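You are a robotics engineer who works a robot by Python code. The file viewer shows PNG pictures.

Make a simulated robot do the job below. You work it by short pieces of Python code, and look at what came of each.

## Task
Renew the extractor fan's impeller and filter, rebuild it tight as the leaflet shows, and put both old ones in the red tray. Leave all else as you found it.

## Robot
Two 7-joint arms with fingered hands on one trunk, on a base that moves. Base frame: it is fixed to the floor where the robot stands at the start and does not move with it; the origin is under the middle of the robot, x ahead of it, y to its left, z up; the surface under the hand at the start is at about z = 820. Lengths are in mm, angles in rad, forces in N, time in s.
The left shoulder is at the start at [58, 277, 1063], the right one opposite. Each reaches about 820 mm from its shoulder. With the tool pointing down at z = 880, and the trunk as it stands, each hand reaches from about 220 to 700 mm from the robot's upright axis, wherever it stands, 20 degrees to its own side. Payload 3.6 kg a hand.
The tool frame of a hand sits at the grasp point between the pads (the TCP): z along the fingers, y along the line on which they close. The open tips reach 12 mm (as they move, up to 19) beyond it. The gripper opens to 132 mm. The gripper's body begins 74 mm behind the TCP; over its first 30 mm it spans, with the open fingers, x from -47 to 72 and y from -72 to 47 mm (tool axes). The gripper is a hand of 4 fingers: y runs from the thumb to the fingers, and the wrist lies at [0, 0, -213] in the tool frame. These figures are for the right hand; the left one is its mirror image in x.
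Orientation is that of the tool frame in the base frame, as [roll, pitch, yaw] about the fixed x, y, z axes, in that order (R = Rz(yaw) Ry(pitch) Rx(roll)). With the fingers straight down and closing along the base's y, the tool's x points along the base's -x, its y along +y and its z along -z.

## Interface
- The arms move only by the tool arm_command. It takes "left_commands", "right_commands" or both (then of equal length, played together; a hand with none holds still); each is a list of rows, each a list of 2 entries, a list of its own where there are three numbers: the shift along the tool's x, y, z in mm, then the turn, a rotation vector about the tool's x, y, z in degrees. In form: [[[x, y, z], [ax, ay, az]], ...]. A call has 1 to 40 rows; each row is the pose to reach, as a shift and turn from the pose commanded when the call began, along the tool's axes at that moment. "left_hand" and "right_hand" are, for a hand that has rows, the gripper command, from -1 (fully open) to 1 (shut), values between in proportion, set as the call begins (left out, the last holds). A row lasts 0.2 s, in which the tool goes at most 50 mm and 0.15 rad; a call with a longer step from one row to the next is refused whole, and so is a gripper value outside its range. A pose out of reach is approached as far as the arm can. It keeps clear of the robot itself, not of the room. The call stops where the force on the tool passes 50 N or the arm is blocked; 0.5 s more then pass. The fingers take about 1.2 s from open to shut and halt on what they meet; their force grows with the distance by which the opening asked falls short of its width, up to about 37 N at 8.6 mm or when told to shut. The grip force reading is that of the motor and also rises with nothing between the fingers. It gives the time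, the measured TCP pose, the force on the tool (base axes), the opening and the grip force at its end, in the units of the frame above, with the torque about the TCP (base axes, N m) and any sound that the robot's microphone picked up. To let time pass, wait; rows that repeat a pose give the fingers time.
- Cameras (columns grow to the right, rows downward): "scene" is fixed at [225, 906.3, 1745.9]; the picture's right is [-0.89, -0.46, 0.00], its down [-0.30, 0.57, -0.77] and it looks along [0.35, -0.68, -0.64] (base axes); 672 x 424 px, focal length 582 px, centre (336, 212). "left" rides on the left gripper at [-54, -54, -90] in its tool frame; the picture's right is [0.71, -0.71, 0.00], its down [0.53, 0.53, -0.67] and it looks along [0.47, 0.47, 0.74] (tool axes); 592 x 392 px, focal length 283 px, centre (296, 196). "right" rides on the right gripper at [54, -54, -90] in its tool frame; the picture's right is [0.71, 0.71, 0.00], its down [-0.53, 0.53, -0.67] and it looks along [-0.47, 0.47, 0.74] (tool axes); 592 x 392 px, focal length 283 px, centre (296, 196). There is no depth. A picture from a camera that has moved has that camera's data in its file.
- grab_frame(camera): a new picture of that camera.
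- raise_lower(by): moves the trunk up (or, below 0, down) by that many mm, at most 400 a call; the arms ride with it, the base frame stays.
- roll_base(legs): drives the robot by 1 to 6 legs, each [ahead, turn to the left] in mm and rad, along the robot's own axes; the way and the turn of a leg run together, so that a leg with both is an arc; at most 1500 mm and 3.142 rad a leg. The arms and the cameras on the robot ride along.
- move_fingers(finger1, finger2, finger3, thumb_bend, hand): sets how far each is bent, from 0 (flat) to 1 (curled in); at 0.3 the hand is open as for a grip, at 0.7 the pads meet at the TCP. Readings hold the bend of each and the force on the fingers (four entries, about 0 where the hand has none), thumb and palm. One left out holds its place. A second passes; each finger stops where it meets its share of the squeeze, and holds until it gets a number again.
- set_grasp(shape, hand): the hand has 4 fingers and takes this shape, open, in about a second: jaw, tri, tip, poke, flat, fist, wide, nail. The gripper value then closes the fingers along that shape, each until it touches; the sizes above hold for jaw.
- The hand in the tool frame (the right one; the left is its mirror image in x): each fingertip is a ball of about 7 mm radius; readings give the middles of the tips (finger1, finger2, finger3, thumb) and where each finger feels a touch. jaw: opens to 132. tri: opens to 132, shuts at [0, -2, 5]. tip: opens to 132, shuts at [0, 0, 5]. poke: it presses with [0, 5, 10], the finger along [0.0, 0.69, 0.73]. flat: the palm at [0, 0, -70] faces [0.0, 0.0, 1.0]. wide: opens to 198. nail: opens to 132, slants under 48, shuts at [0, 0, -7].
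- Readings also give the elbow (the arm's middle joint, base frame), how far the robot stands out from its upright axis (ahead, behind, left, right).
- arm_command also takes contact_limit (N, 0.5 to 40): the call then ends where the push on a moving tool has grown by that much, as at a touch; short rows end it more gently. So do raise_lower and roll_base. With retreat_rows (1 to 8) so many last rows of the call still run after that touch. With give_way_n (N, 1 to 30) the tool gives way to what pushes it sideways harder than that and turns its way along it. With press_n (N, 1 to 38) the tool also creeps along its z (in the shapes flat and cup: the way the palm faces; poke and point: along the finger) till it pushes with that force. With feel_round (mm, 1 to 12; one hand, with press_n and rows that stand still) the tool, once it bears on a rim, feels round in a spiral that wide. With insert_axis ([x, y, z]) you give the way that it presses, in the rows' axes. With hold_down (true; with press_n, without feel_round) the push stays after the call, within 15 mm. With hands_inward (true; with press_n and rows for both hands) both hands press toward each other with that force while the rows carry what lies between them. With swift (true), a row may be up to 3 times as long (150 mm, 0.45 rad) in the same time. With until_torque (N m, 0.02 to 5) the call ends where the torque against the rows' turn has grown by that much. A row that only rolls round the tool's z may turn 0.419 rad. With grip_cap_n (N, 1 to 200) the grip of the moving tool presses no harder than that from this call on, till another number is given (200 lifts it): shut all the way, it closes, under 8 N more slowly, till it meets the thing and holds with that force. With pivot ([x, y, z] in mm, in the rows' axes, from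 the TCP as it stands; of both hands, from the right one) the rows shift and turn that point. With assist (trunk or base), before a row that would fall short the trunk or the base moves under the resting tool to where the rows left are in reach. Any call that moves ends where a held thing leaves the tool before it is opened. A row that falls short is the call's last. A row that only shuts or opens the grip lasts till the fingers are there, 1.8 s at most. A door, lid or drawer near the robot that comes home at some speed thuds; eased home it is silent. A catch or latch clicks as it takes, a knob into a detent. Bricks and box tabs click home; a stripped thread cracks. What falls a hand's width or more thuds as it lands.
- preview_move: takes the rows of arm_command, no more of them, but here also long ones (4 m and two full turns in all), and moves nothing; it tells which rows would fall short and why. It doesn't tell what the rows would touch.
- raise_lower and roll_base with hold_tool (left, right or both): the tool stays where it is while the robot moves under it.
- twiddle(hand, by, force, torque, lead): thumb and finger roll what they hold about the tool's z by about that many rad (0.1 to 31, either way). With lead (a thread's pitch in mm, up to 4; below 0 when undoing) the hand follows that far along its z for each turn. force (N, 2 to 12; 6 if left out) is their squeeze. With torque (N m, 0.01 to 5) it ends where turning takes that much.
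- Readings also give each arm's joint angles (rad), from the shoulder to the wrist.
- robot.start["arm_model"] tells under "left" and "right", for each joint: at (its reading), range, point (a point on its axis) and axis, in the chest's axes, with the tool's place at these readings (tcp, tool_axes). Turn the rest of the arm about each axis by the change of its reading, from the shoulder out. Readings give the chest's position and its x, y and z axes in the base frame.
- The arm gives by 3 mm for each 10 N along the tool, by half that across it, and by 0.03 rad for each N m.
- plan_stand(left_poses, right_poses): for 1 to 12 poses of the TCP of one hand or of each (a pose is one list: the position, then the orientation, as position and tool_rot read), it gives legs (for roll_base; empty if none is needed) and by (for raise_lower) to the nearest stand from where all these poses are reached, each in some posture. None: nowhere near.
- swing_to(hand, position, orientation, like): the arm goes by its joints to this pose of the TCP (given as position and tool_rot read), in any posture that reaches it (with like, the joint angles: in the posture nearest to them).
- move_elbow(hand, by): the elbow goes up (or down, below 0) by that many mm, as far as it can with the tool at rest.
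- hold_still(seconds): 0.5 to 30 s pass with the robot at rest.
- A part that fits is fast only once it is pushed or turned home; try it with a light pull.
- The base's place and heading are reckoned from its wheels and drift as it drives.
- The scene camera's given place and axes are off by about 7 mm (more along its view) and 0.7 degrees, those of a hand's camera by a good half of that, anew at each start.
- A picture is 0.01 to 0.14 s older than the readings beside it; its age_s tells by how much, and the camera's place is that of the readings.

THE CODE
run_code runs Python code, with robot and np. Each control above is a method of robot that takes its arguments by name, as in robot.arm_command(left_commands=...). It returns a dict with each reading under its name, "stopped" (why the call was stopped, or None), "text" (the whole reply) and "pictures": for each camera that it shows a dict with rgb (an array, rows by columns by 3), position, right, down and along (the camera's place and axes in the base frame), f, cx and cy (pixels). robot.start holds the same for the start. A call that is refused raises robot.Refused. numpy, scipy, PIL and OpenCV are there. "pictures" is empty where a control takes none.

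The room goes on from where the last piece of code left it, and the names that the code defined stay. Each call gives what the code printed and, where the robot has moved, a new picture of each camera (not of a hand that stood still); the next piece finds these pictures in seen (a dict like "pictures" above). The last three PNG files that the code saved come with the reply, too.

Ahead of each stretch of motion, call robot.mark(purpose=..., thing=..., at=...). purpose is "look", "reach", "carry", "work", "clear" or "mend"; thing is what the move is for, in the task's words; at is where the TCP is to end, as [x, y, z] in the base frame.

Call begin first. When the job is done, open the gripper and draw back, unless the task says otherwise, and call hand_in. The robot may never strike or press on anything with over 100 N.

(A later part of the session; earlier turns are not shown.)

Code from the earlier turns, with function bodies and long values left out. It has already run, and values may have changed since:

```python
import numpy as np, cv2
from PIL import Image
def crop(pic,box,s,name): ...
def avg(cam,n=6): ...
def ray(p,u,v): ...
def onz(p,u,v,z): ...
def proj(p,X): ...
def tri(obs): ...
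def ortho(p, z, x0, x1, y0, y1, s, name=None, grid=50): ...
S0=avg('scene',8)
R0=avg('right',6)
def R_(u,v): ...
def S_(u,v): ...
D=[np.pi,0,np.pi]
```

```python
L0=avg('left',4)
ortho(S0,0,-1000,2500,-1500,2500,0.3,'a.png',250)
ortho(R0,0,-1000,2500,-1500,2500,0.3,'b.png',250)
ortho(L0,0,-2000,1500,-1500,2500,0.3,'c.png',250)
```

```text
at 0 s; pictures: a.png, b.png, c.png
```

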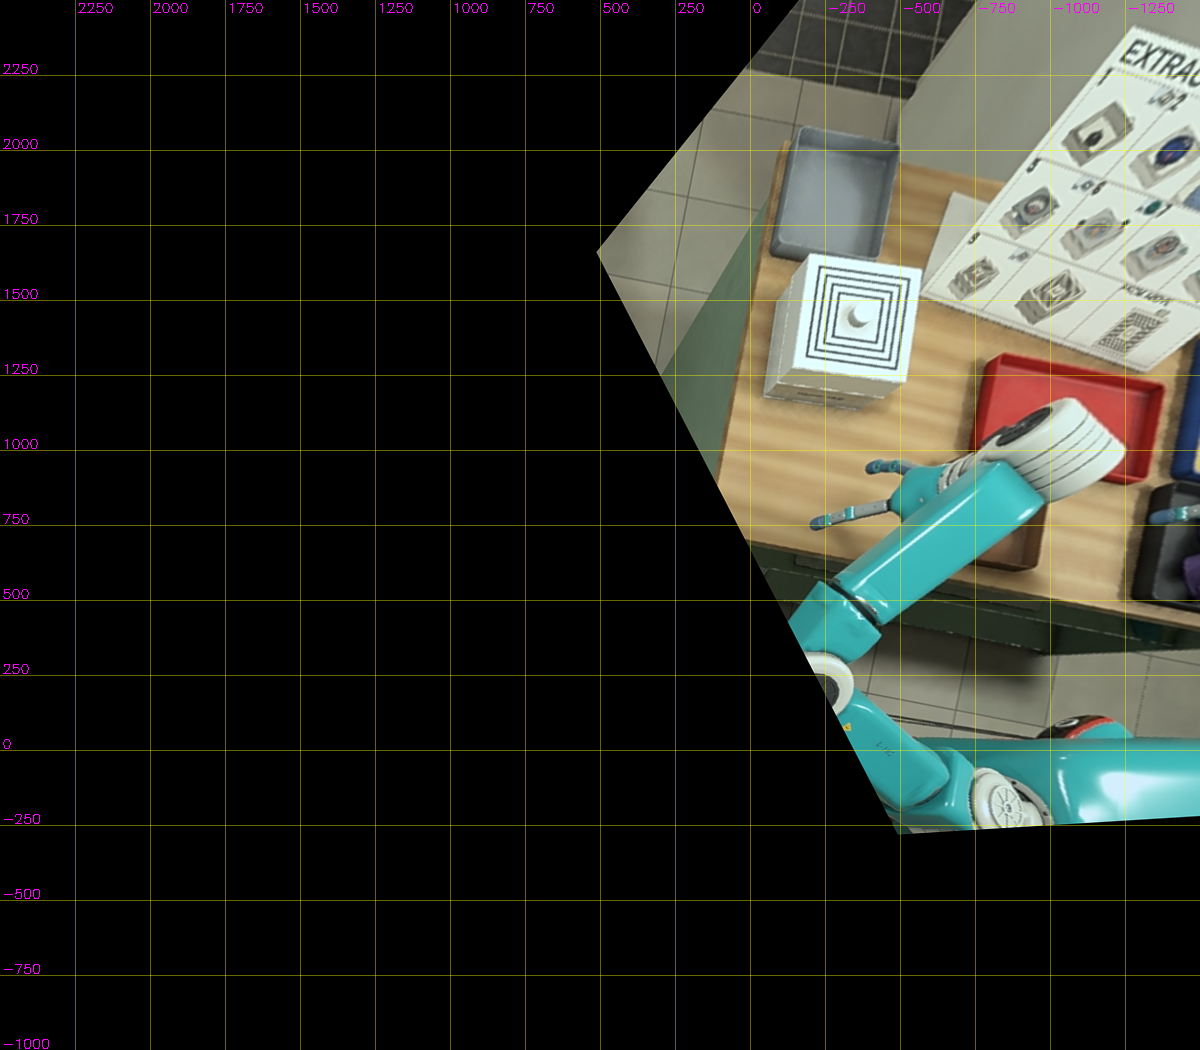

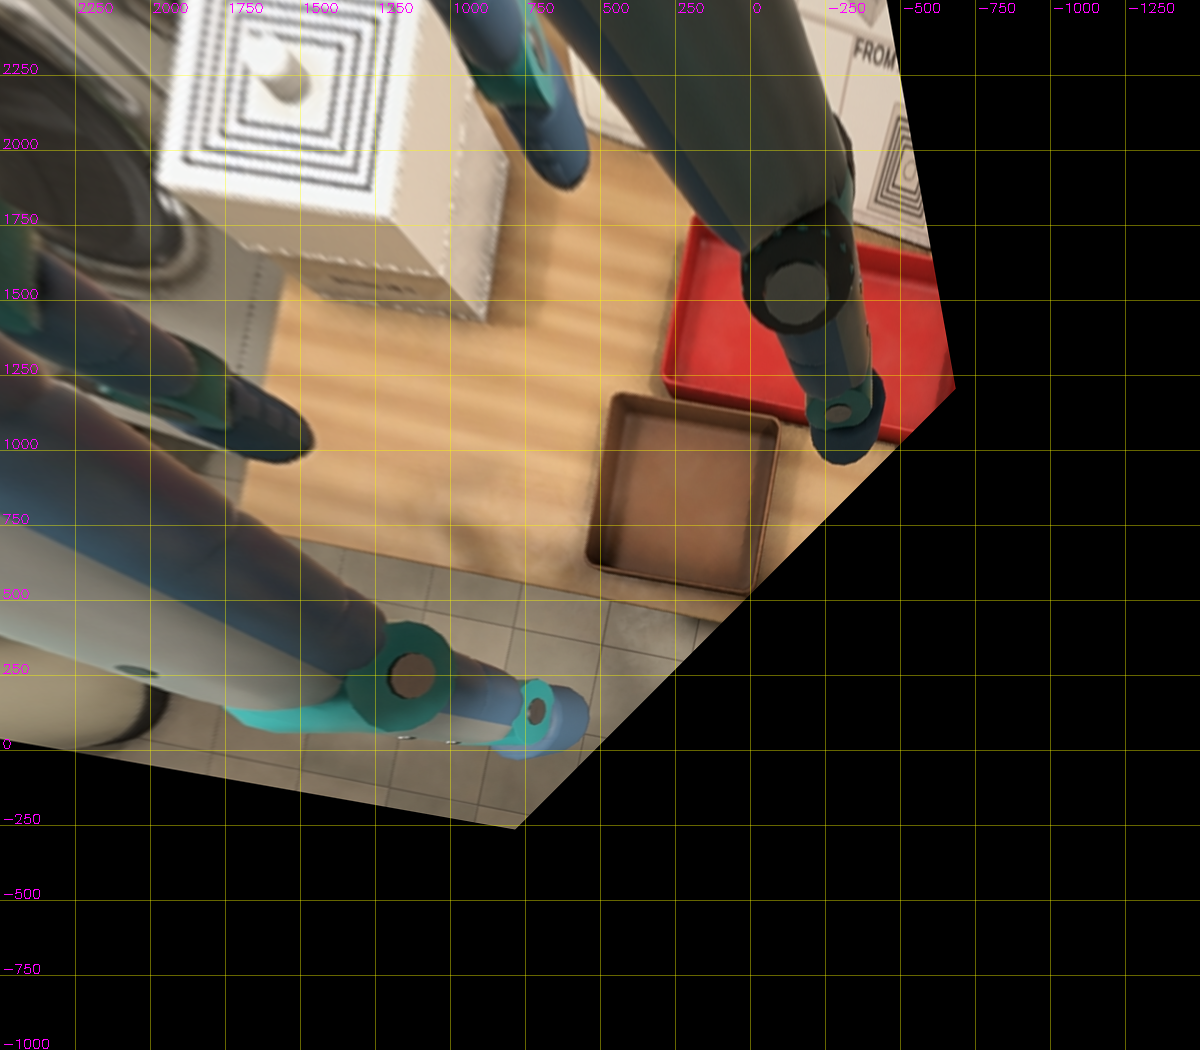

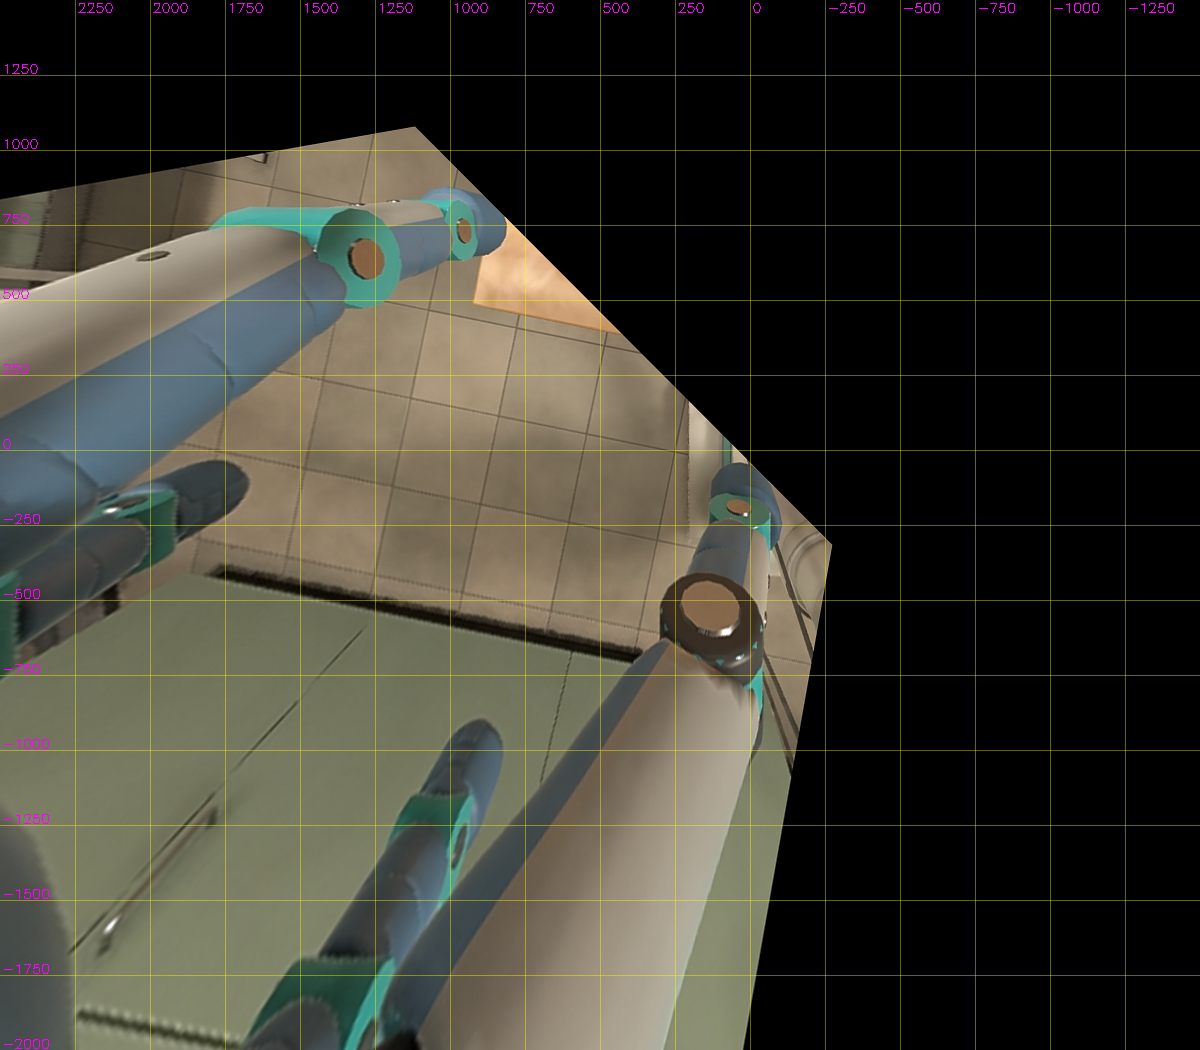

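```python
from scipy.spatial.transform import Rotation as Ro, Slerp
from scipy.optimize import least_squares
st=dict(robot.start)
def upd(r):
    for k,v in r.items():
        if k not in('pictures','text'): st[k]=v
    return r
def pose(h): return np.array(st[h+'_position'],float), Ro.from_euler('xyz',st[h+'_tool_rot'])
def down(yaw_deg,tilt=None):
    R=Ro.from_euler('z',yaw_deg,degrees=True)*Ro.from_euler('xyz',[np.pi,0,np.pi])
    if tilt is not None: R=Ro.from_rotvec(np.radians(tilt))*R
    return R
def yaw_of(R):
    y=R.apply([0,1,0]); return np.degrees(np.arctan2(-y[0],y[1]))
CMD={}
def base(h): return CMD[h] if CMD.get(h) is not None else pose(h)
def sample(p0,R0_,wps,v=40,w=0.12,blend=35,n=None):
    # wps: list of (pos,R); smooth path, eased at both ends
    Ps=[np.array(p0,float)]+[np.array(a,float) for a,b in wps]; Rs=[R0_]
    for a,b in wps: Rs.append(b if b is not None else Rs[-1])
    c=[0]
    for i in range(1,len(Ps)):
        c.append(c[-1]+max(np.linalg.norm(Ps[i]-Ps[i-1])/v,(Rs[i]*Rs[i-1].inv()).magnitude()/w,1e-3))
    c=np.array(c);Ps=np.array(Ps);T=c[-1]
    sl=Slerp(c,Ro.concatenate(Rs))
    N=n or int(np.ceil(T+1.5))
    ramp=min(1.5,N/2); tt=np.linspace(0,N,2001); vel=np.minimum(1,np.minimum(tt,N-tt)/ramp+0.02); s=np.cumsum(vel); s=(s-s[0])/(s[-1]-s[0])*T
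    out=[]
    for k in range(1,N+1):
        sk=min(np.interp(k,tt,s),T); hw=min(blend/v,sk,T-sk)
        q=np.linspace(sk-hw,sk+hw,21)
        p=np.array([np.interp(q,c,Ps[:,j]).mean() for j in range(3)])
        out.append((p,sl(sk)))
    return out
def torows(h,path):
    p0,R=base(h)
    return [[R.inv().apply(p-p0).round(2).tolist(),np.degrees((R.inv()*Q).as_rotvec()).round(3).tolist()] for p,Q in path]
def show(r,hs):
    print('stopped:',r.get('stopped'),'t',r.get('t'))
    for h in hs:
        p,R=pose(h); z=R.apply([0,0,1])
        print(h,p,'yaw %.1f'%yaw_of(R),'z',z.round(3),'F',st[h+'_contact_force'],'T',st[h+'_torque'],'w',st[h+'_grip_width'],'gf',st[h+'_grip_force'],'ff',st[h+'_finger forces'],'q',np.round(st[h+'_joint angles'],2))
    known=('t:','left_','right_','trunk','robot x','stands','chest')
    for l in r['text'].split('\n'):
        if not l.startswith(known) and l.strip(): print('  |',l)
def go(L=None,R=None,lg=None,rg=None,v=40,w=0.12,blend=35,hold=0,preview=False,quiet=False,**kw):
    W={h:x for h,x in(('left',L),('right',R)) if x is not None}
    paths={h:sample(*base(h),x,v,w,blend) for h,x in W.items()}
    N=max(len(p) for p in paths.values())
    paths={h:sample(*base(h),x,v,w,blend,n=N) for h,x in W.items()}
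    for h in paths: paths[h]+= [paths[h][-1]]*hold
    a={h+'_commands':torows(h,p) for h,p in paths.items()}
    if preview:
        t=robot.preview_move(**a)['text']; print(t); return t
    if lg is not None:a['left_hand']=lg
    if rg is not None:a['right_hand']=rg
    r=upd(robot.arm_command(**a,**kw))
    for h in paths:
        ok=r.get('stopped') is None and not any(k in kw for k in('press_n','give_way_n')) and np.linalg.norm(pose(h)[0]-paths[h][-1][0])<6
        CMD[h]=paths[h][-1] if ok else None
    if not quiet: show(r,paths)
    return r
# arm model
AM=robot.start['arm_model']
def fk(h,q):
    m=AM[h]; Rm=np.eye(3); t=np.zeros(3); pts=[]
    for i in range(7):
        a=np.array(m['axis'][i]);a=a/np.linalg.norm(a);c=np.array(m['point'][i])
        pts.append(Rm@c+t)
        Q=Ro.from_rotvec(a*(q[i]-m['at'][i])).as_matrix()
        t=t+Rm@(c-Q@c); Rm=Rm@Q
    return Rm@np.array(m['tcp'])+t, Rm@np.array(m['tool_axes']).T, np.array(pts)
def chest(): return np.array(st['chest position']),np.array(st['chest axes']).T
def ik(h,p,R,q0=None,ch=None):
    c,C=ch or chest(); pc=C.T@(np.array(p)-c); Rc=C.T@R.as_matrix()
    q0=np.array(q0 if q0 is not None else st[h+'_joint angles']); rg=np.array(AM[h]['range'])
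    def f(q):
        a,b,_=fk(h,q); return np.r_[a-pc,300*Ro.from_matrix(b@Rc.T).as_rotvec(),0.3*(q-q0)]
    s=least_squares(f,np.clip(q0,rg[:,0]+.011,rg[:,1]-.011),bounds=(rg[:,0]+.01,rg[:,1]-.01))
    return s.x,np.linalg.norm(s.fun[:6])
for z in (850,865,880): print(z,onz(S0,506.5,107.5,z).round(),onz(S0,525,109.5,z).round(),onz(S0,510,116.5,z).round())
print(onz(S0,445.7,99.5,830).round(),onz(S0,459,99.5,830).round())
for p in([470,-690,1000],[470,-690,860]):
  for y in (0,-45,-90):
    q,e=ik('right',p,down(y));print(p,y,q.round(2),round(e,1))
go(R=[([470,-660,1020],down(-45)),([470,-690,860],None)],preview=True)
```

```text
850 [ 483. -722.  850.] [ 430. -736.  850.] [ 460. -674.  850.]
865 [ 478. -694.  865.] [ 426. -708.  865.] [ 456. -647.  865.]
880 [ 474. -667.  880.] [ 423. -681.  880.] [ 452. -621.  880.]
[ 673. -719.  830.] [ 636. -739.  830.]
[470, -690, 1000] 0 [ 1.61  1.3  -1.23  0.35  1.52 -1.83 -2.17] 0.0
[470, -690, 1000] -45 [ 1.61  1.3  -1.23  0.35  1.52 -1.83 -1.38] 0.0
[470, -690, 1000] -90 [ 1.61  1.3  -1.22  0.35  1.51 -1.83 -0.6 ] 0.0
[470, -690, 860] 0 [ 1.18  1.39 -1.1   0.71  1.67 -1.56 -1.98] 0.0
[470, -690, 860] -45 [ 1.18  1.39 -1.12  0.71  1.68 -1.55 -1.2 ] 0.0
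[470, -690, 860] -90 [ 1.19  1.39 -1.13  0.71  1.69 -1.55 -0.41] 0.0
every row is in reach
right fingertips at the last pose, as now bent (base frame): [[418.0, -638.0, 855.0], [520.0, -638.0, 855.0], [520.0, -740.0, 855.0], [417.0, -741.0, 855.0]]
at 0 s; pictures: scene
```

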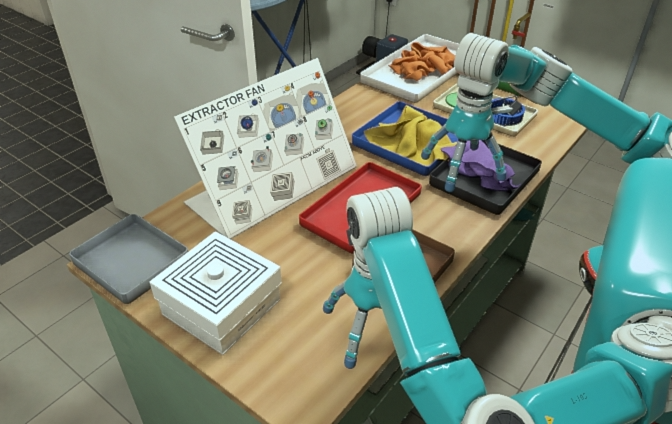

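```python
A=onz(S0,528/2.3,546/2.3,820);B=onz(S0,818/2.3,385/2.3,820);e=(B-A)/np.linalg.norm(B-A)
def onplane(p,u,v,X0,nn):
    d=ray(p,u,v);o=np.array(p['position']);return o+d*((X0-o)@nn)/(d@nn)
A2=onplane(S0,402/2.3,267/2.3,A,e);B2=onplane(S0,729/2.3,133/2.3,B,e);print(A,B,A2,B2)
up=(A2-A);up/=np.linalg.norm(up);ln=np.cross(e,up);print(ln)
s34=onplane(S0,685/2.3,245/2.3,A,ln);print(s34)
LEAF=dict(A=A,e=e,up=up,n=ln)
CAM={'right':(np.array([54,-54,-90.]),np.array([[.7071,.7071,0],[-.526,.526,-.669],[-.473,.473,.743]])),
     'left':(np.array([-54,-54,-90.]),np.array([[.7071,-.7071,0],[.526,.526,-.669],[.473,.473,.743]]))}
def vcam(h,p,R):
    c,M=CAM[h]; return dict(position=np.array(p)+R.apply(c),right=R.apply(M[0]),down=R.apply(M[1]),along=R.apply(M[2]),f=282.8,cx=296,cy=196)
for p,yaw,tl in (([640,-100,1090],-65,40),([650,-90,1090],-65,45),([660,-110,1080],-60,45)):
    R=down(yaw,tl*np.array([-0.34,-0.94,0]))
    c=vcam('right',p,R)
    print(p,R.apply([0,0,1]).round(2),[proj(c,X).round() for X in (A,B,A2,B2,s34)],np.linalg.norm(c['position']-s34).round(),'clear',(np.array(p)-A)@ln,ik('right',p,R))
```

```text
[912.22717806 122.9609516  820.        ] [ 772.01765112 -267.19208188  820.        ] [1060.81489086   69.56289716 1078.65758798] [ 913.87148542 -318.17017841 1086.78077282]
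[-0.80324788  0.28866367  0.52102412]
[ 910.83182149 -208.162961   1001.30182657]
[640, -100, 1090] [ 0.6  -0.22 -0.77] [array([552., -13.]), array([201., -11.]), array([485., 216.]), array([225., 221.]), array([290., 162.])] 422.0 clear 294.9816903809538 (array([ 1.9276268 ,  0.53002195, -1.19704821,  1.14158093,  1.12885805,
       -1.66419361,  0.51128498]), np.float64(0.00041940683174860525))
[650, -90, 1090] [ 0.66 -0.24 -0.71] [array([564., -49.]), array([181., -47.]), array([479., 198.]), array([217., 203.]), array([281., 143.])] 416.0 clear 289.83584827057905 (array([ 1.92783205,  0.50043353, -1.22337536,  1.14339087,  1.04889155,
       -1.6305128 ,  0.54421926]), np.float64(0.0004609754630072436))
[660, -110, 1080] [ 0.66 -0.24 -0.71] [array([582., -21.]), array([193., -64.]), array([475., 215.]), array([210., 204.]), array([283., 146.])] 397.0 clear 270.8198549609495 (array([ 1.89561315,  0.54200896, -1.2295429 ,  1.16437324,  1.03933396,
       -1.60014685,  0.44132001]), np.float64(0.0004493509156114909))
at 0 s; pictures: none, as the robot has not moved
```

```python
R=down(-65,36*np.array([-0.34,-0.94,0])); p=[718,-165,1035]
c=vcam('right',p,R);print([proj(c,X).round() for X in (A,B,A2,B2,s34)],np.linalg.norm(c['position']-s34),ik('right',p,R))
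t=go(R=[(p,R)],preview=True)
if 'every row' in t:
    robot.mark(purpose='look',thing='leaflet',at=p)
    r=go(R=[(p,R)])
    LF=avg('right',8)
    Image.fromarray(LF['rgb']).rotate(180).resize((1480,980),Image.LANCZOS).save('a.png')
```

```text
[array([685., -31.]), array([207., -29.]), array([572., 269.]), array([232., 277.]), array([319., 200.])] 317.72258787491126 (array([ 1.85635359,  0.48176065, -1.28255091,  0.74800811,  1.19378747,
       -1.42468953,  0.22231092]), np.float64(0.0005172521726294789))
every row is in reach
right fingertips at the last pose, as now bent (base frame): [[698.0, -103.0, 1001.0], [776.0, -132.0, 1061.0], [741.0, -227.0, 1061.0], [663.0, -200.0, 1001.0]]
stopped: None t 3.8
right [ 716.7 -164.7 1033.8] yaw -58.7 z [ 0.553 -0.201 -0.809] F [-0.7, 0.3, -0.6] T [-0.01, -0.01, 0.02] w 131.7 gf 0.1 ff [0.0, 0.0, 0.1, 0.0, 0.0, 0.0] q [ 1.89  0.49 -1.38  0.76  1.28 -1.4   0.23]
  | right joints allow a turn about the tool's z of: [2.793, -3.142]
at 4 s; pictures: scene, right, a.png
```

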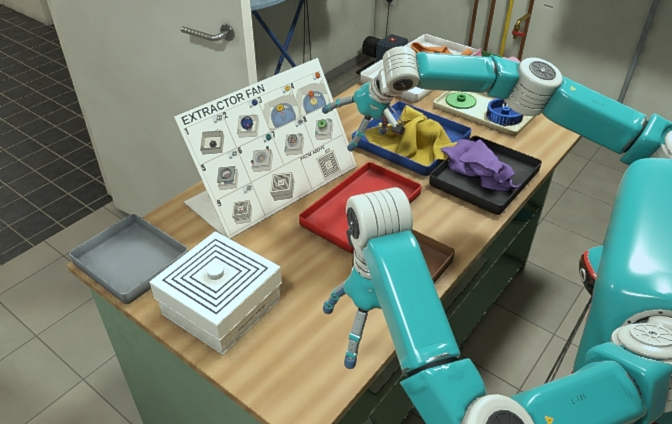

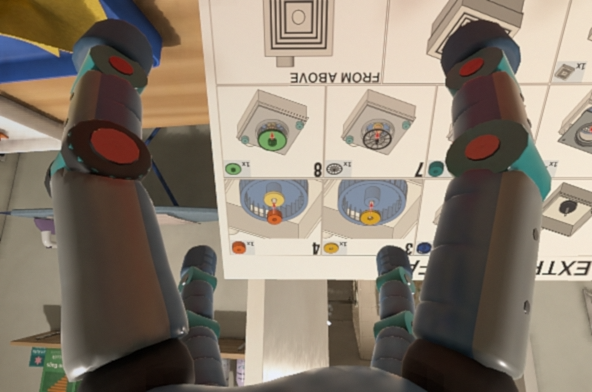

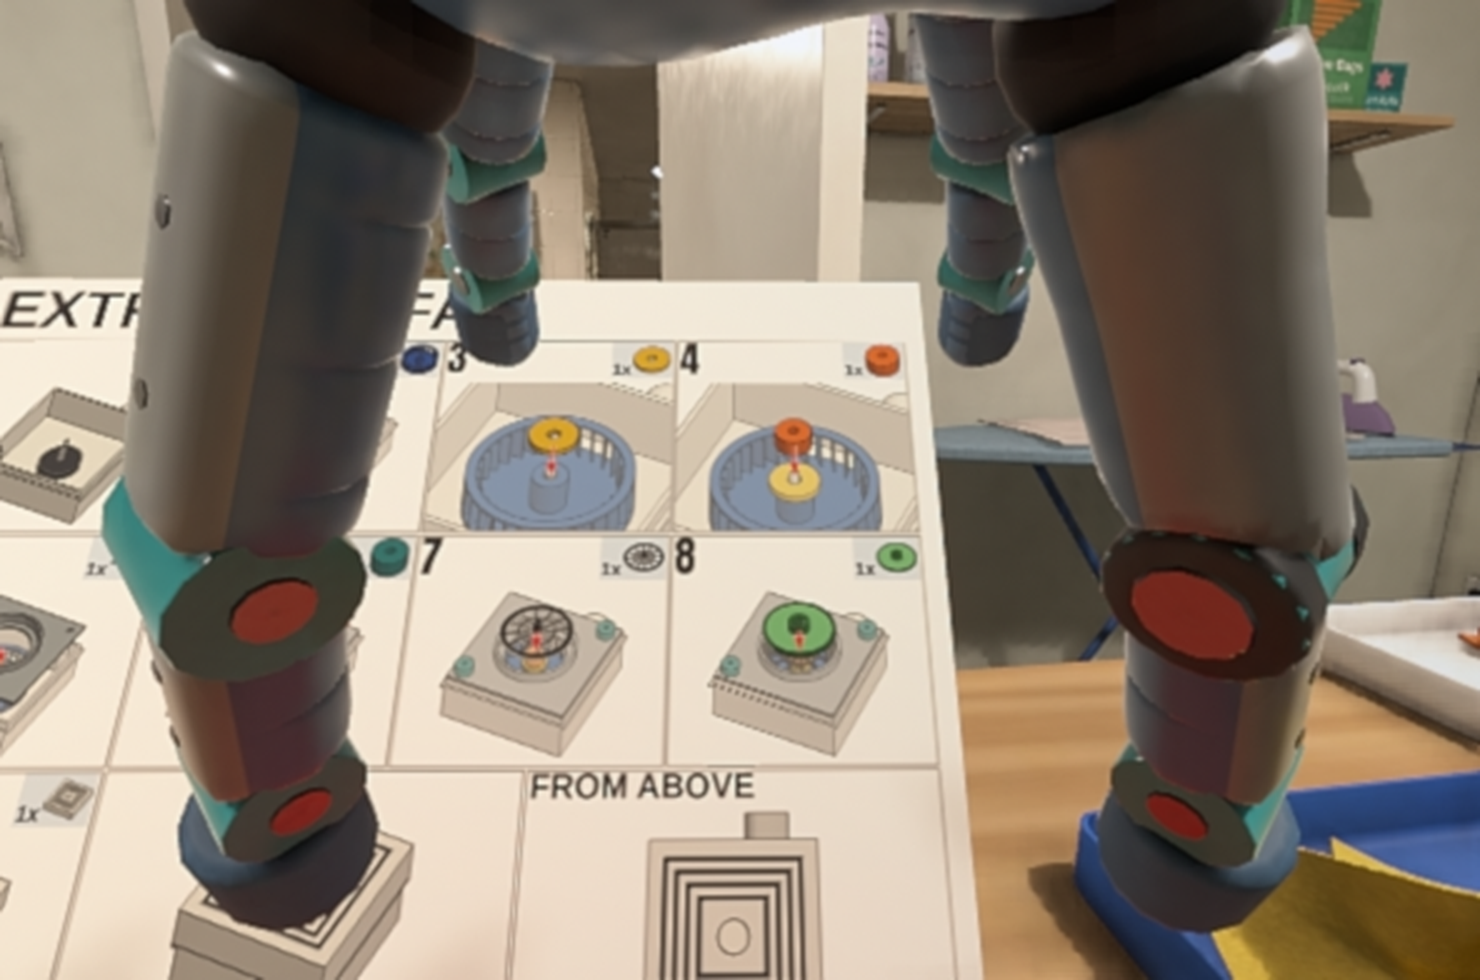

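```python
S1=avg('scene',8)
im=np.array(Image.fromarray(LF['rgb']).rotate(180))
crop(im,(160,130,385,310),6,'a.png')
crop(S1,(425,70,545,140),11,'b.png')
crop(im,(0,130,60,340),5,'c.png')
```

```text
at 4 s; pictures: a.png, b.png, c.png
```

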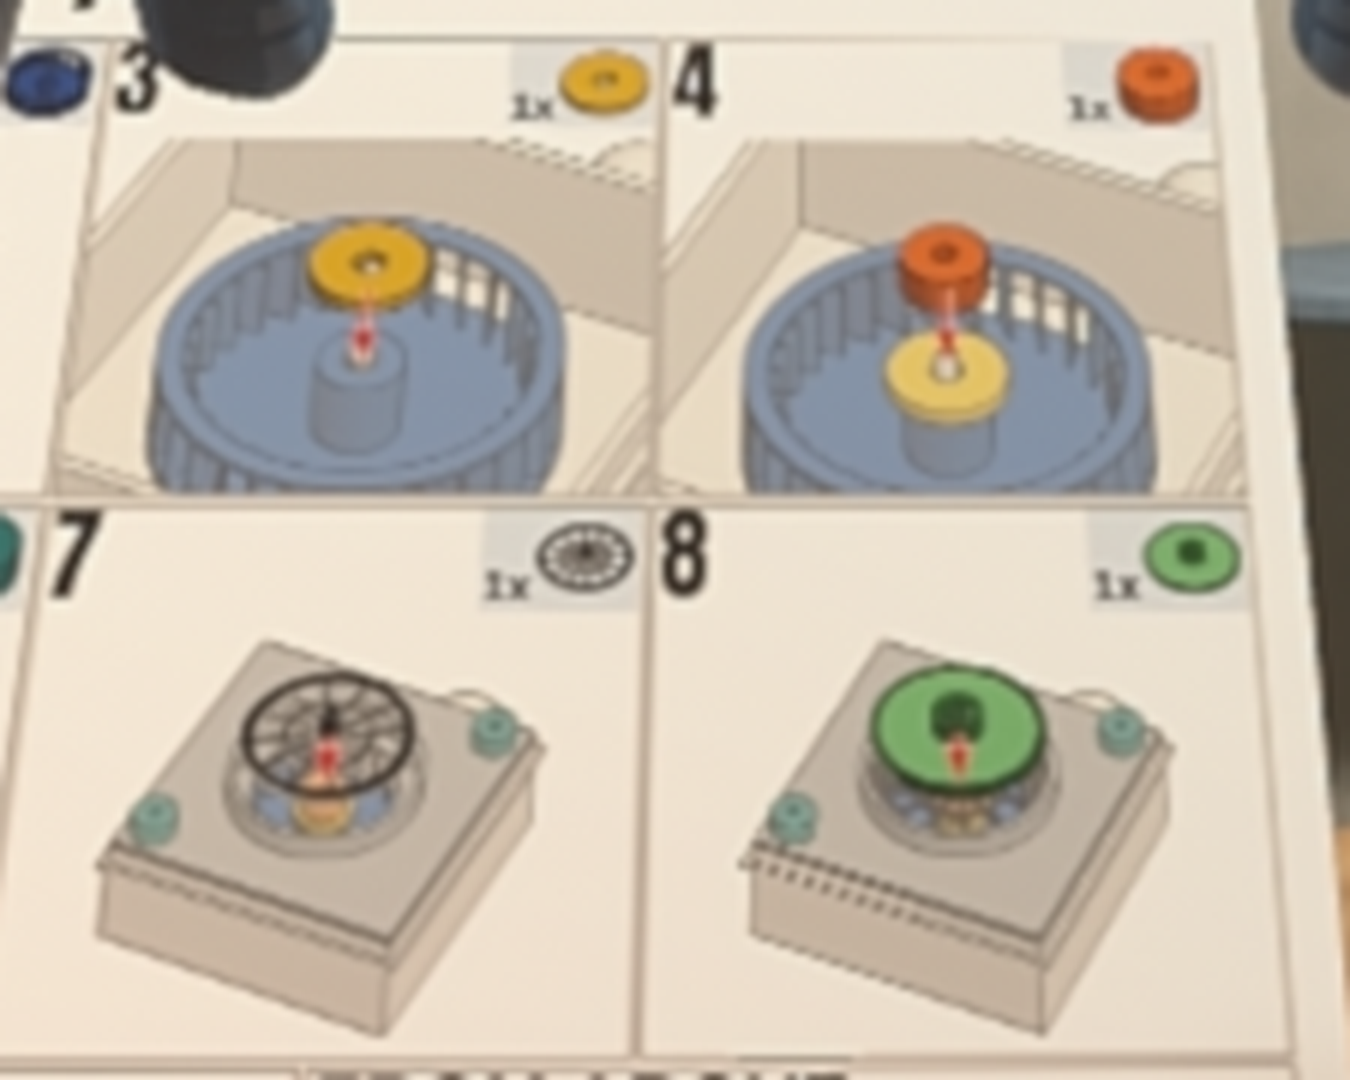

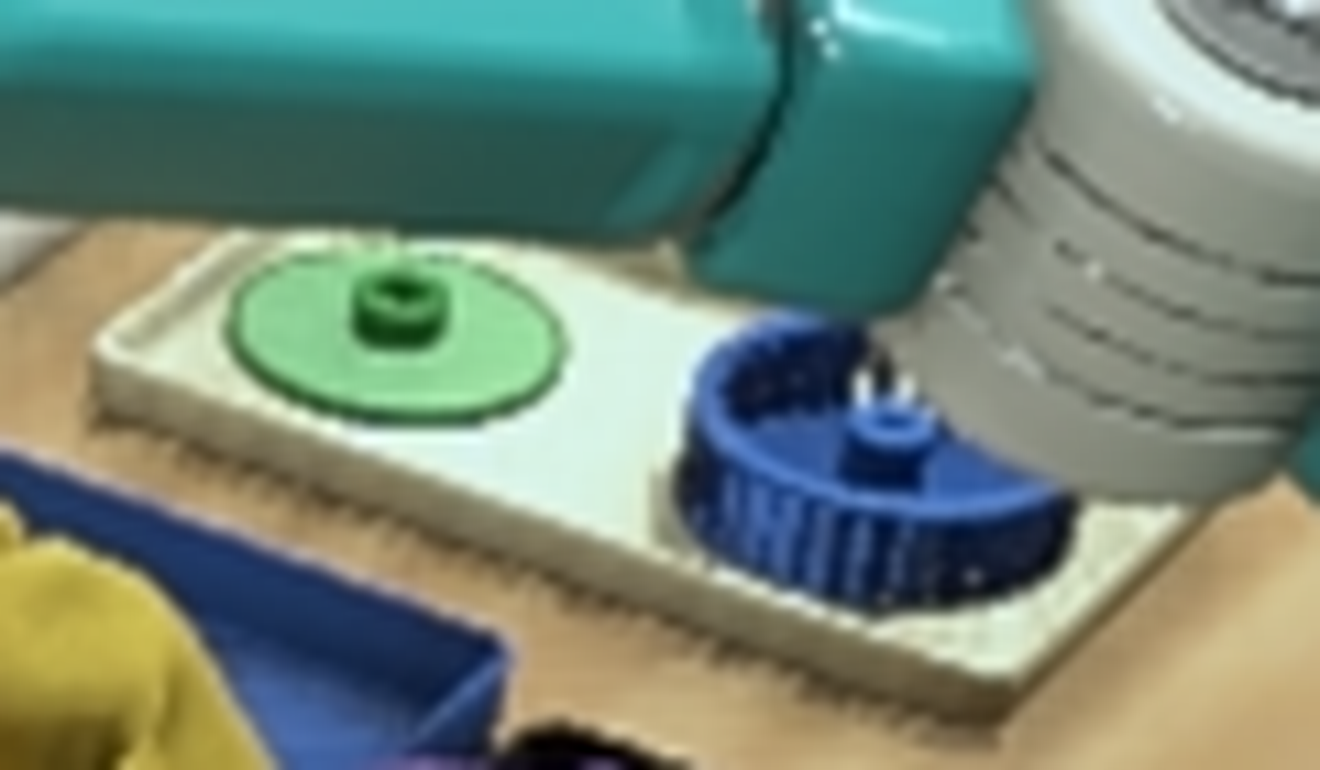

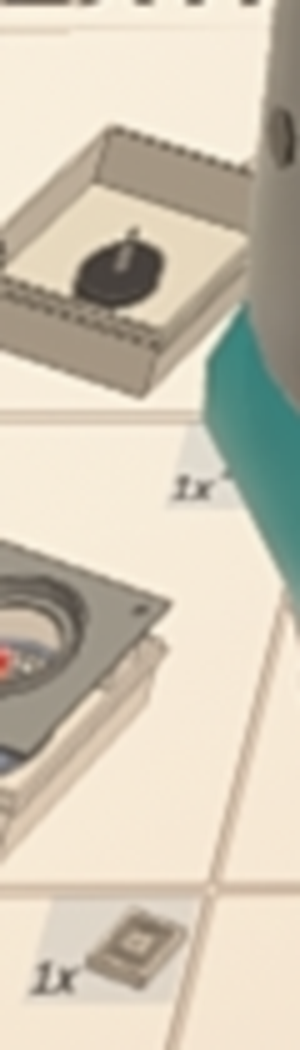

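```python
p=[478,-700,965]
t=go(R=[([560,-480,1020],down(-58,[0,-12,0])),(p,down(-55))],preview=True)
if 'every row' in t:
    robot.mark(purpose='reach',thing='new impeller',at=p)
    r=go(R=[([560,-480,1020],down(-58,[0,-12,0])),(p,down(-55))],blend=100)
    H1=avg('right',5); S2=avg('scene',5)
    crop(H1,(130,0,460,260),4.5,'a.png')
```

```text
right hand would fall short: row 17 (row 17: the arm is stretched; short by 8.0 mm and 0.0 rad; the last pose is in reach with the trunk moved by 50.0 mm; with assist the robot looks for a place from which the rows are in reach)
right fingertips at the last pose, as now bent (base frame): [[435.0, -640.0, 960.0], [536.0, -658.0, 960.0], [518.0, -758.0, 960.0], [417.0, -741.0, 960.0]]
at 4 s; pictures: scene
```

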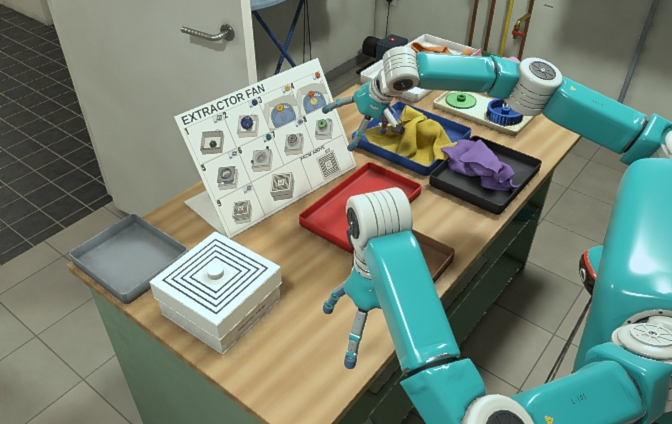

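```python
def roll(legs,**kw):
    r=upd(robot.roll_base(legs=legs,**kw)); CMD.clear(); show(r,['left','right']); print(st['robot x, y, heading'],st['stands out']); return r
def lift(by,**kw):
    r=upd(robot.raise_lower(by=by,**kw)); CMD.clear(); show(r,['left','right']); print(st['chest position'],st['chest axes']); return r
p=[478,-700,965]
robot.mark(purpose='reach',thing='new impeller',at=p)
roll([[20,0.3]])
W=[([580,-440,1020],down(-55,[0,-12,0])),(p,down(-55))]
t=go(R=W,preview=True)
if 'every row' in t:
    r=go(R=W,blend=100)
    H1=avg('right',5); S2=avg('scene',5)
    crop(H1,(130,0,460,260),4.5,'a.png')
```

```text
stopped: None t 5.8
left [ 322.9  471.1 1045.9] yaw 17.3 z [-0.001  0.001 -1.   ] F [0.1, -0.2, 0.5] T [-0.01, 0.02, 0.02] w 131.8 gf 0.1 ff [0.0, 0.0, 0.0, 0.1, 0.1, 0.0] q [ 1.46  1.39 -0.77  1.74 -1.29  2.01 -0.8 ]
right [ 756.4   44.9 1034.6] yaw -41.4 z [ 0.587 -0.024 -0.809] F [-0.1, -0.3, 0.1] T [0.0, 0.02, -0.03] w 131.7 gf 0.0 ff [0.0, 0.1, 0.0, 0.0, 0.1, 0.1] q [ 1.89  0.49 -1.38  0.75  1.28 -1.4   0.23]
[23.3, -13.2, 0.304] [788.0, 257.0, 602.0, 352.0]
every row is in reach
right fingertips at the last pose, as now bent (base frame): [[436.0, -641.0, 962.0], [536.0, -658.0, 962.0], [518.0, -759.0, 962.0], [417.0, -742.0, 962.0]]
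stopped: None t 10.6
right [ 477.1 -698.4  967.3] yaw -54.9 z [ 0.002 -0.001 -1.   ] F [-0.1, 0.5, 0.5] T [0.02, 0.02, 0.02] w 131.7 gf 0.1 ff [0.0, 0.0, 0.1, 0.0, 0.0, 0.0] q [ 1.33  2.05 -1.5   1.    1.97 -1.6  -1.07]
  | right joints allow a turn about the tool's z of: [4.014, -1.92]
at 11 s; pictures: scene, right, left, a.png
```

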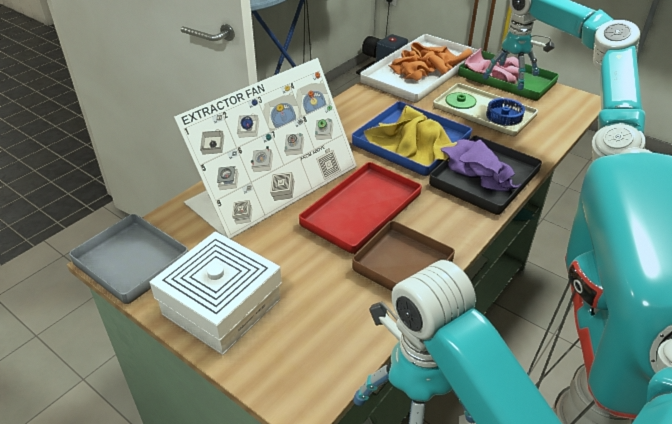

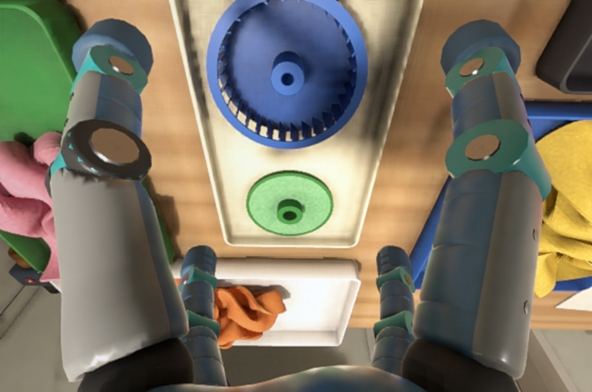

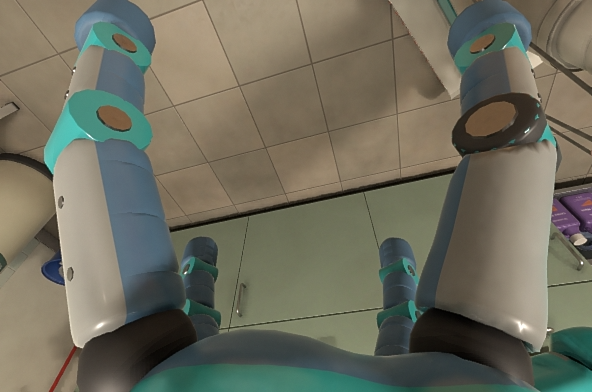

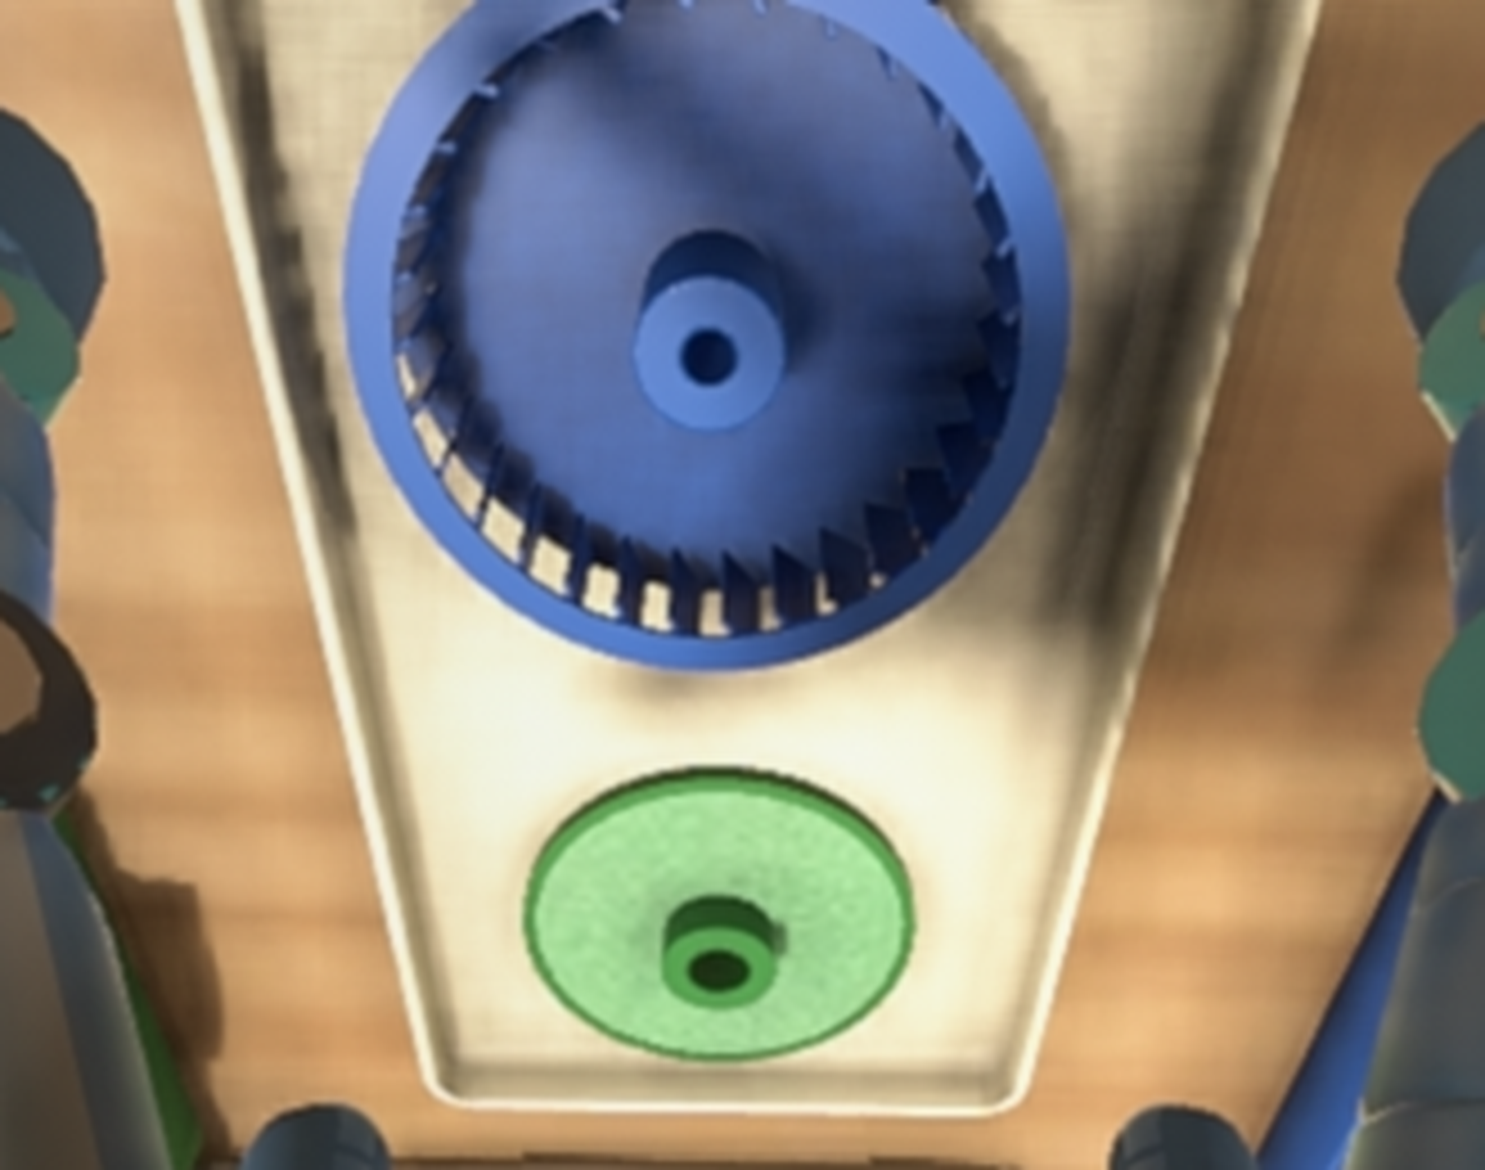

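```python
from scipy.ndimage import map_coordinates, gaussian_filter
def projv(p,X):
    d=np.asarray(X,float)-np.array(p['position']); a=d@p['along']
    return np.stack([p['cx']+p['f']*(d@p['right'])/a,p['cy']+p['f']*(d@p['down'])/a],-1)
def onzv(p,uv,z):
    uv=np.asarray(uv,float); d=np.array(p['along'])+np.outer((uv[:,0]-p['cx'])/p['f'],p['right'])+np.outer((uv[:,1]-p['cy'])/p['f'],p['down'])
    o=np.array(p['position']); return o+d*((z-o[2])/d[:,2])[:,None]
def circ(c,r,th): return np.stack([c[0]+r*np.cos(th),c[1]+r*np.sin(th),np.full_like(th,c[2],dtype=float)],-1)
def edges(p,c,r,rng=3,arc=None,n=90,minc=6):
    im=p['rgb'].astype(float); th=np.radians(np.linspace(*(arc or (0,360)),n,endpoint=False))
    U=projv(p,circ(c,r,th)); T=projv(p,circ(c,r,th+.01))-U; N=np.stack([T[:,1],-T[:,0]],-1); N/=np.linalg.norm(N,axis=1)[:,None]
    s=np.arange(-rng,rng+.01,.1); out=[]
    for u,nn in zip(U,N):
        q=u+np.outer(s,nn)
        if q.min()<1 or q[:,0].max()>im.shape[1]-1 or q[:,1].max()>im.shape[0]-1: continue
        pr=np.stack([map_coordinates(im[...,k],[q[:,1]-.5,q[:,0]-.5],order=1) for k in range(3)],-1)
        g=np.linalg.norm(gaussian_filter(pr,(5,0),order=(1,0),mode='nearest'),axis=1)*10
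        i=g.argmax()
        if g[i]>minc and 1<i<len(s)-2: out.append(q[i])
    return np.array(out)
def fitc(p,c,r,rng=3,arc=None,it=2,minc=6,fixr=False):
    c=np.array(c,float)
    for k in range(it):
        E=edges(p,c,r,rng if k==0 else min(rng,2),arc,minc=minc); X=onzv(p,E,c[2])
        s=least_squares(lambda a:np.hypot(X[:,0]-a[0],X[:,1]-a[1])-(r if fixr else a[2]),[c[0],c[1],r],loss='cauchy',f_scale=.15)
        c[:2]=s.x[:2]; r=r if fixr else s.x[2]
    return c,r,E,float(np.median(abs(s.fun)))
def draw(p,items,box,s,name):
    im=np.array(Image.fromarray(p['rgb']).crop(box).resize((int((box[2]-box[0])*s),int((box[3]-box[1])*s)),Image.LANCZOS))
    for it in items:
        U=projv(p,circ(it[0],it[1],np.linspace(0,2*np.pi,48))) if isinstance(it,tuple) else np.asarray(it).reshape(-1,2)
        for u in U: cv2.circle(im,(int((u[0]-box[0])*s),int((u[1]-box[1])*s)),1,(255,0,0) if isinstance(it,tuple) else (255,255,0),-1)
    Image.fromarray(im).save(name)
Xh,e=tri([(H1,287.8,78.9),(S2,505.9,108.2)]);print('hub',Xh,e)
Xf,e=tri([(H1,289.8,215.6),(S2,461.2,96.7)]);print('fknob',Xf,e)
its=[]
for nm,c,r in (('hub',Xh,12),('bore',Xh,4.5),('fk',Xf,12),('fbore',Xf,6)):
    c,r,E,m=fitc(H1,c,r);print(nm,c.round(1),round(r,2),m,len(E));its.append((c,r))
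for z in (855,860,865):
    c,r,E,m=fitc(H1,[Xh[0],Xh[1],z],54,rng=7);print('rim',c.round(1),round(r,2),m)
its.append((c,r))
for z in (825,830):
    c,r,E,m=fitc(H1,[Xf[0],Xf[1],z],42,rng=4);print('frim',c.round(1),round(r,2),m)
its.append((c,r))
draw(H1,its,(180,0,400,250),4,'a.png')
crop(S2,(425,70,545,140),11,'b.png')
```

```text
hub [ 476.87293209 -704.30799231  855.1899421 ] [array([0.9, 6.9]), array([1.3, 0.8])]
fknob [ 626.61975549 -732.27671653  842.08172323] [array([-0.4,  2.9]), array([0.5, 0.9])]
hub [ 472.1 -704.2  855.2] 11.62 0.07280394069888807 90
bore [ 477.4 -704.3  855.2] 6.53 0.2501610144737372 51
fk [ 625.7 -732.8  842.1] 10.7 0.7896360899790285 90
fbore [ 622.6 -731.2  842.1] 7.45 0.06997575014166646 90
rim [ 477.9 -704.7  855. ] 52.58 0.5707234587341006
rim [ 471.9 -704.2  860. ] 55.17 0.043815829773166115
rim [ 474.  -704.4  865. ] 50.17 0.5941853882938588
frim [ 626.7 -732.   825. ] 46.8 0.14661323502694756
frim [ 627.2 -730.5  830. ] 44.53 0.7748899590341622
at 11 s; pictures: a.png, b.png
```

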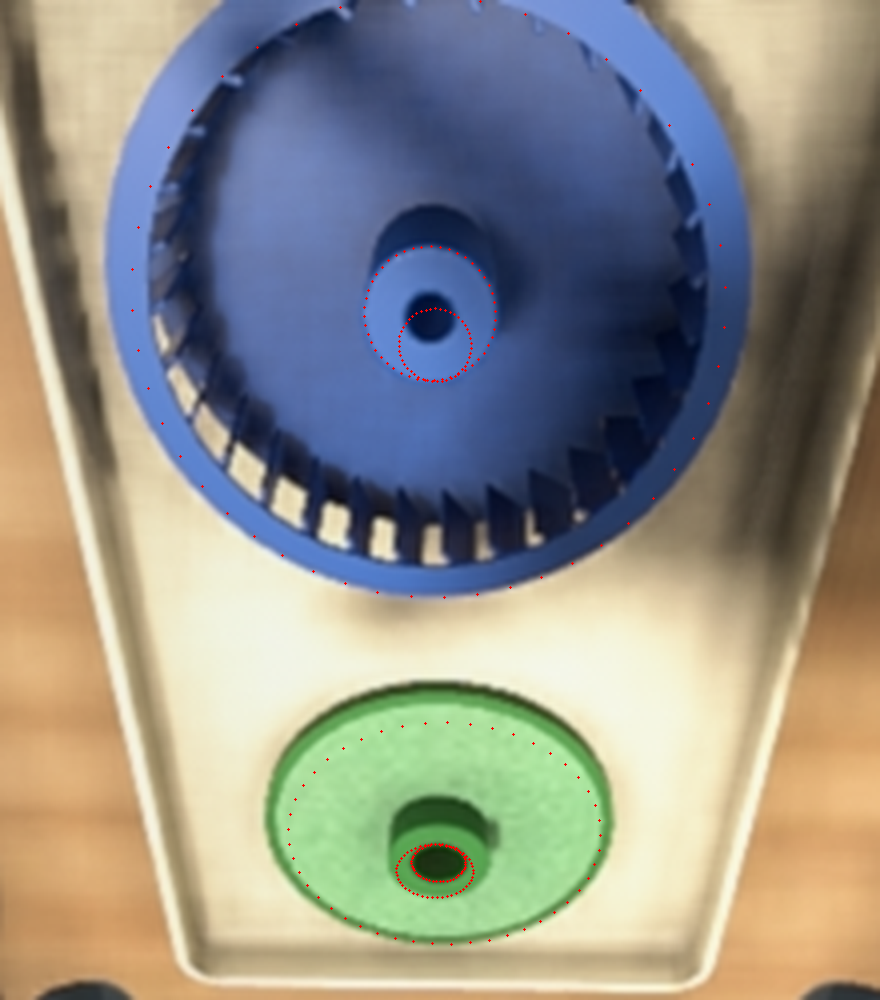

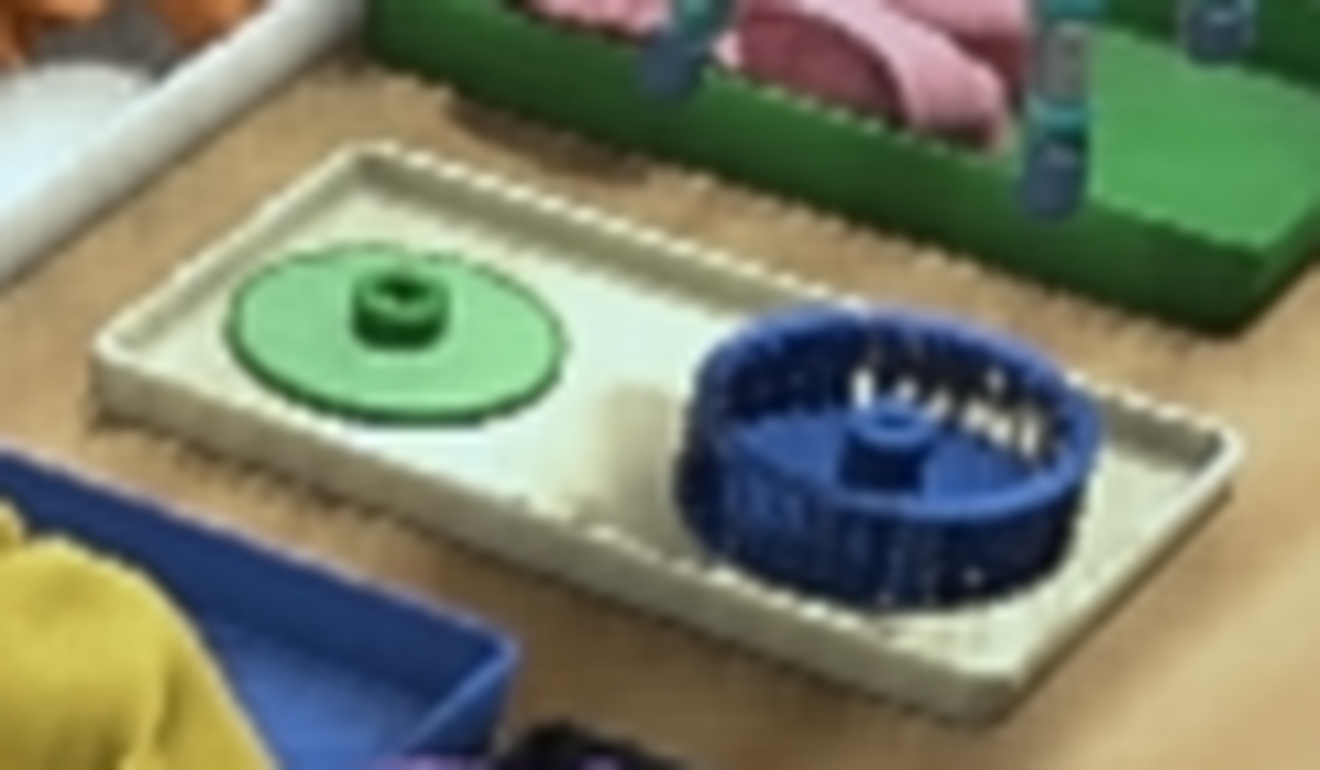

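```python
p=[472.5,-704,852]
robot.mark(purpose='reach',thing='new impeller',at=p)
r=go(R=[([472.5,-704,910],down(-55)),(p,down(-55))],v=20,blend=20)
H2=avg('right',4)
crop(H2,(0,0,592,392),2.5,'a.png')
```

```text
stopped: None t 12.8
right [ 471.5 -704.3  852.6] yaw -54.9 z [ 0.002 -0.001 -1.   ] F [0.3, 0.3, 0.3] T [-0.02, -0.02, 0.0] w 131.7 gf 0.1 ff [0.0, 0.0, 0.1, 0.1, 0.0, 0.0] q [ 1.19  2.01 -1.79  1.11  2.21 -1.22 -1.12]
  | right joints allow a turn about the tool's z of: [4.014, -1.92]
at 13 s; pictures: scene, right, a.png
```

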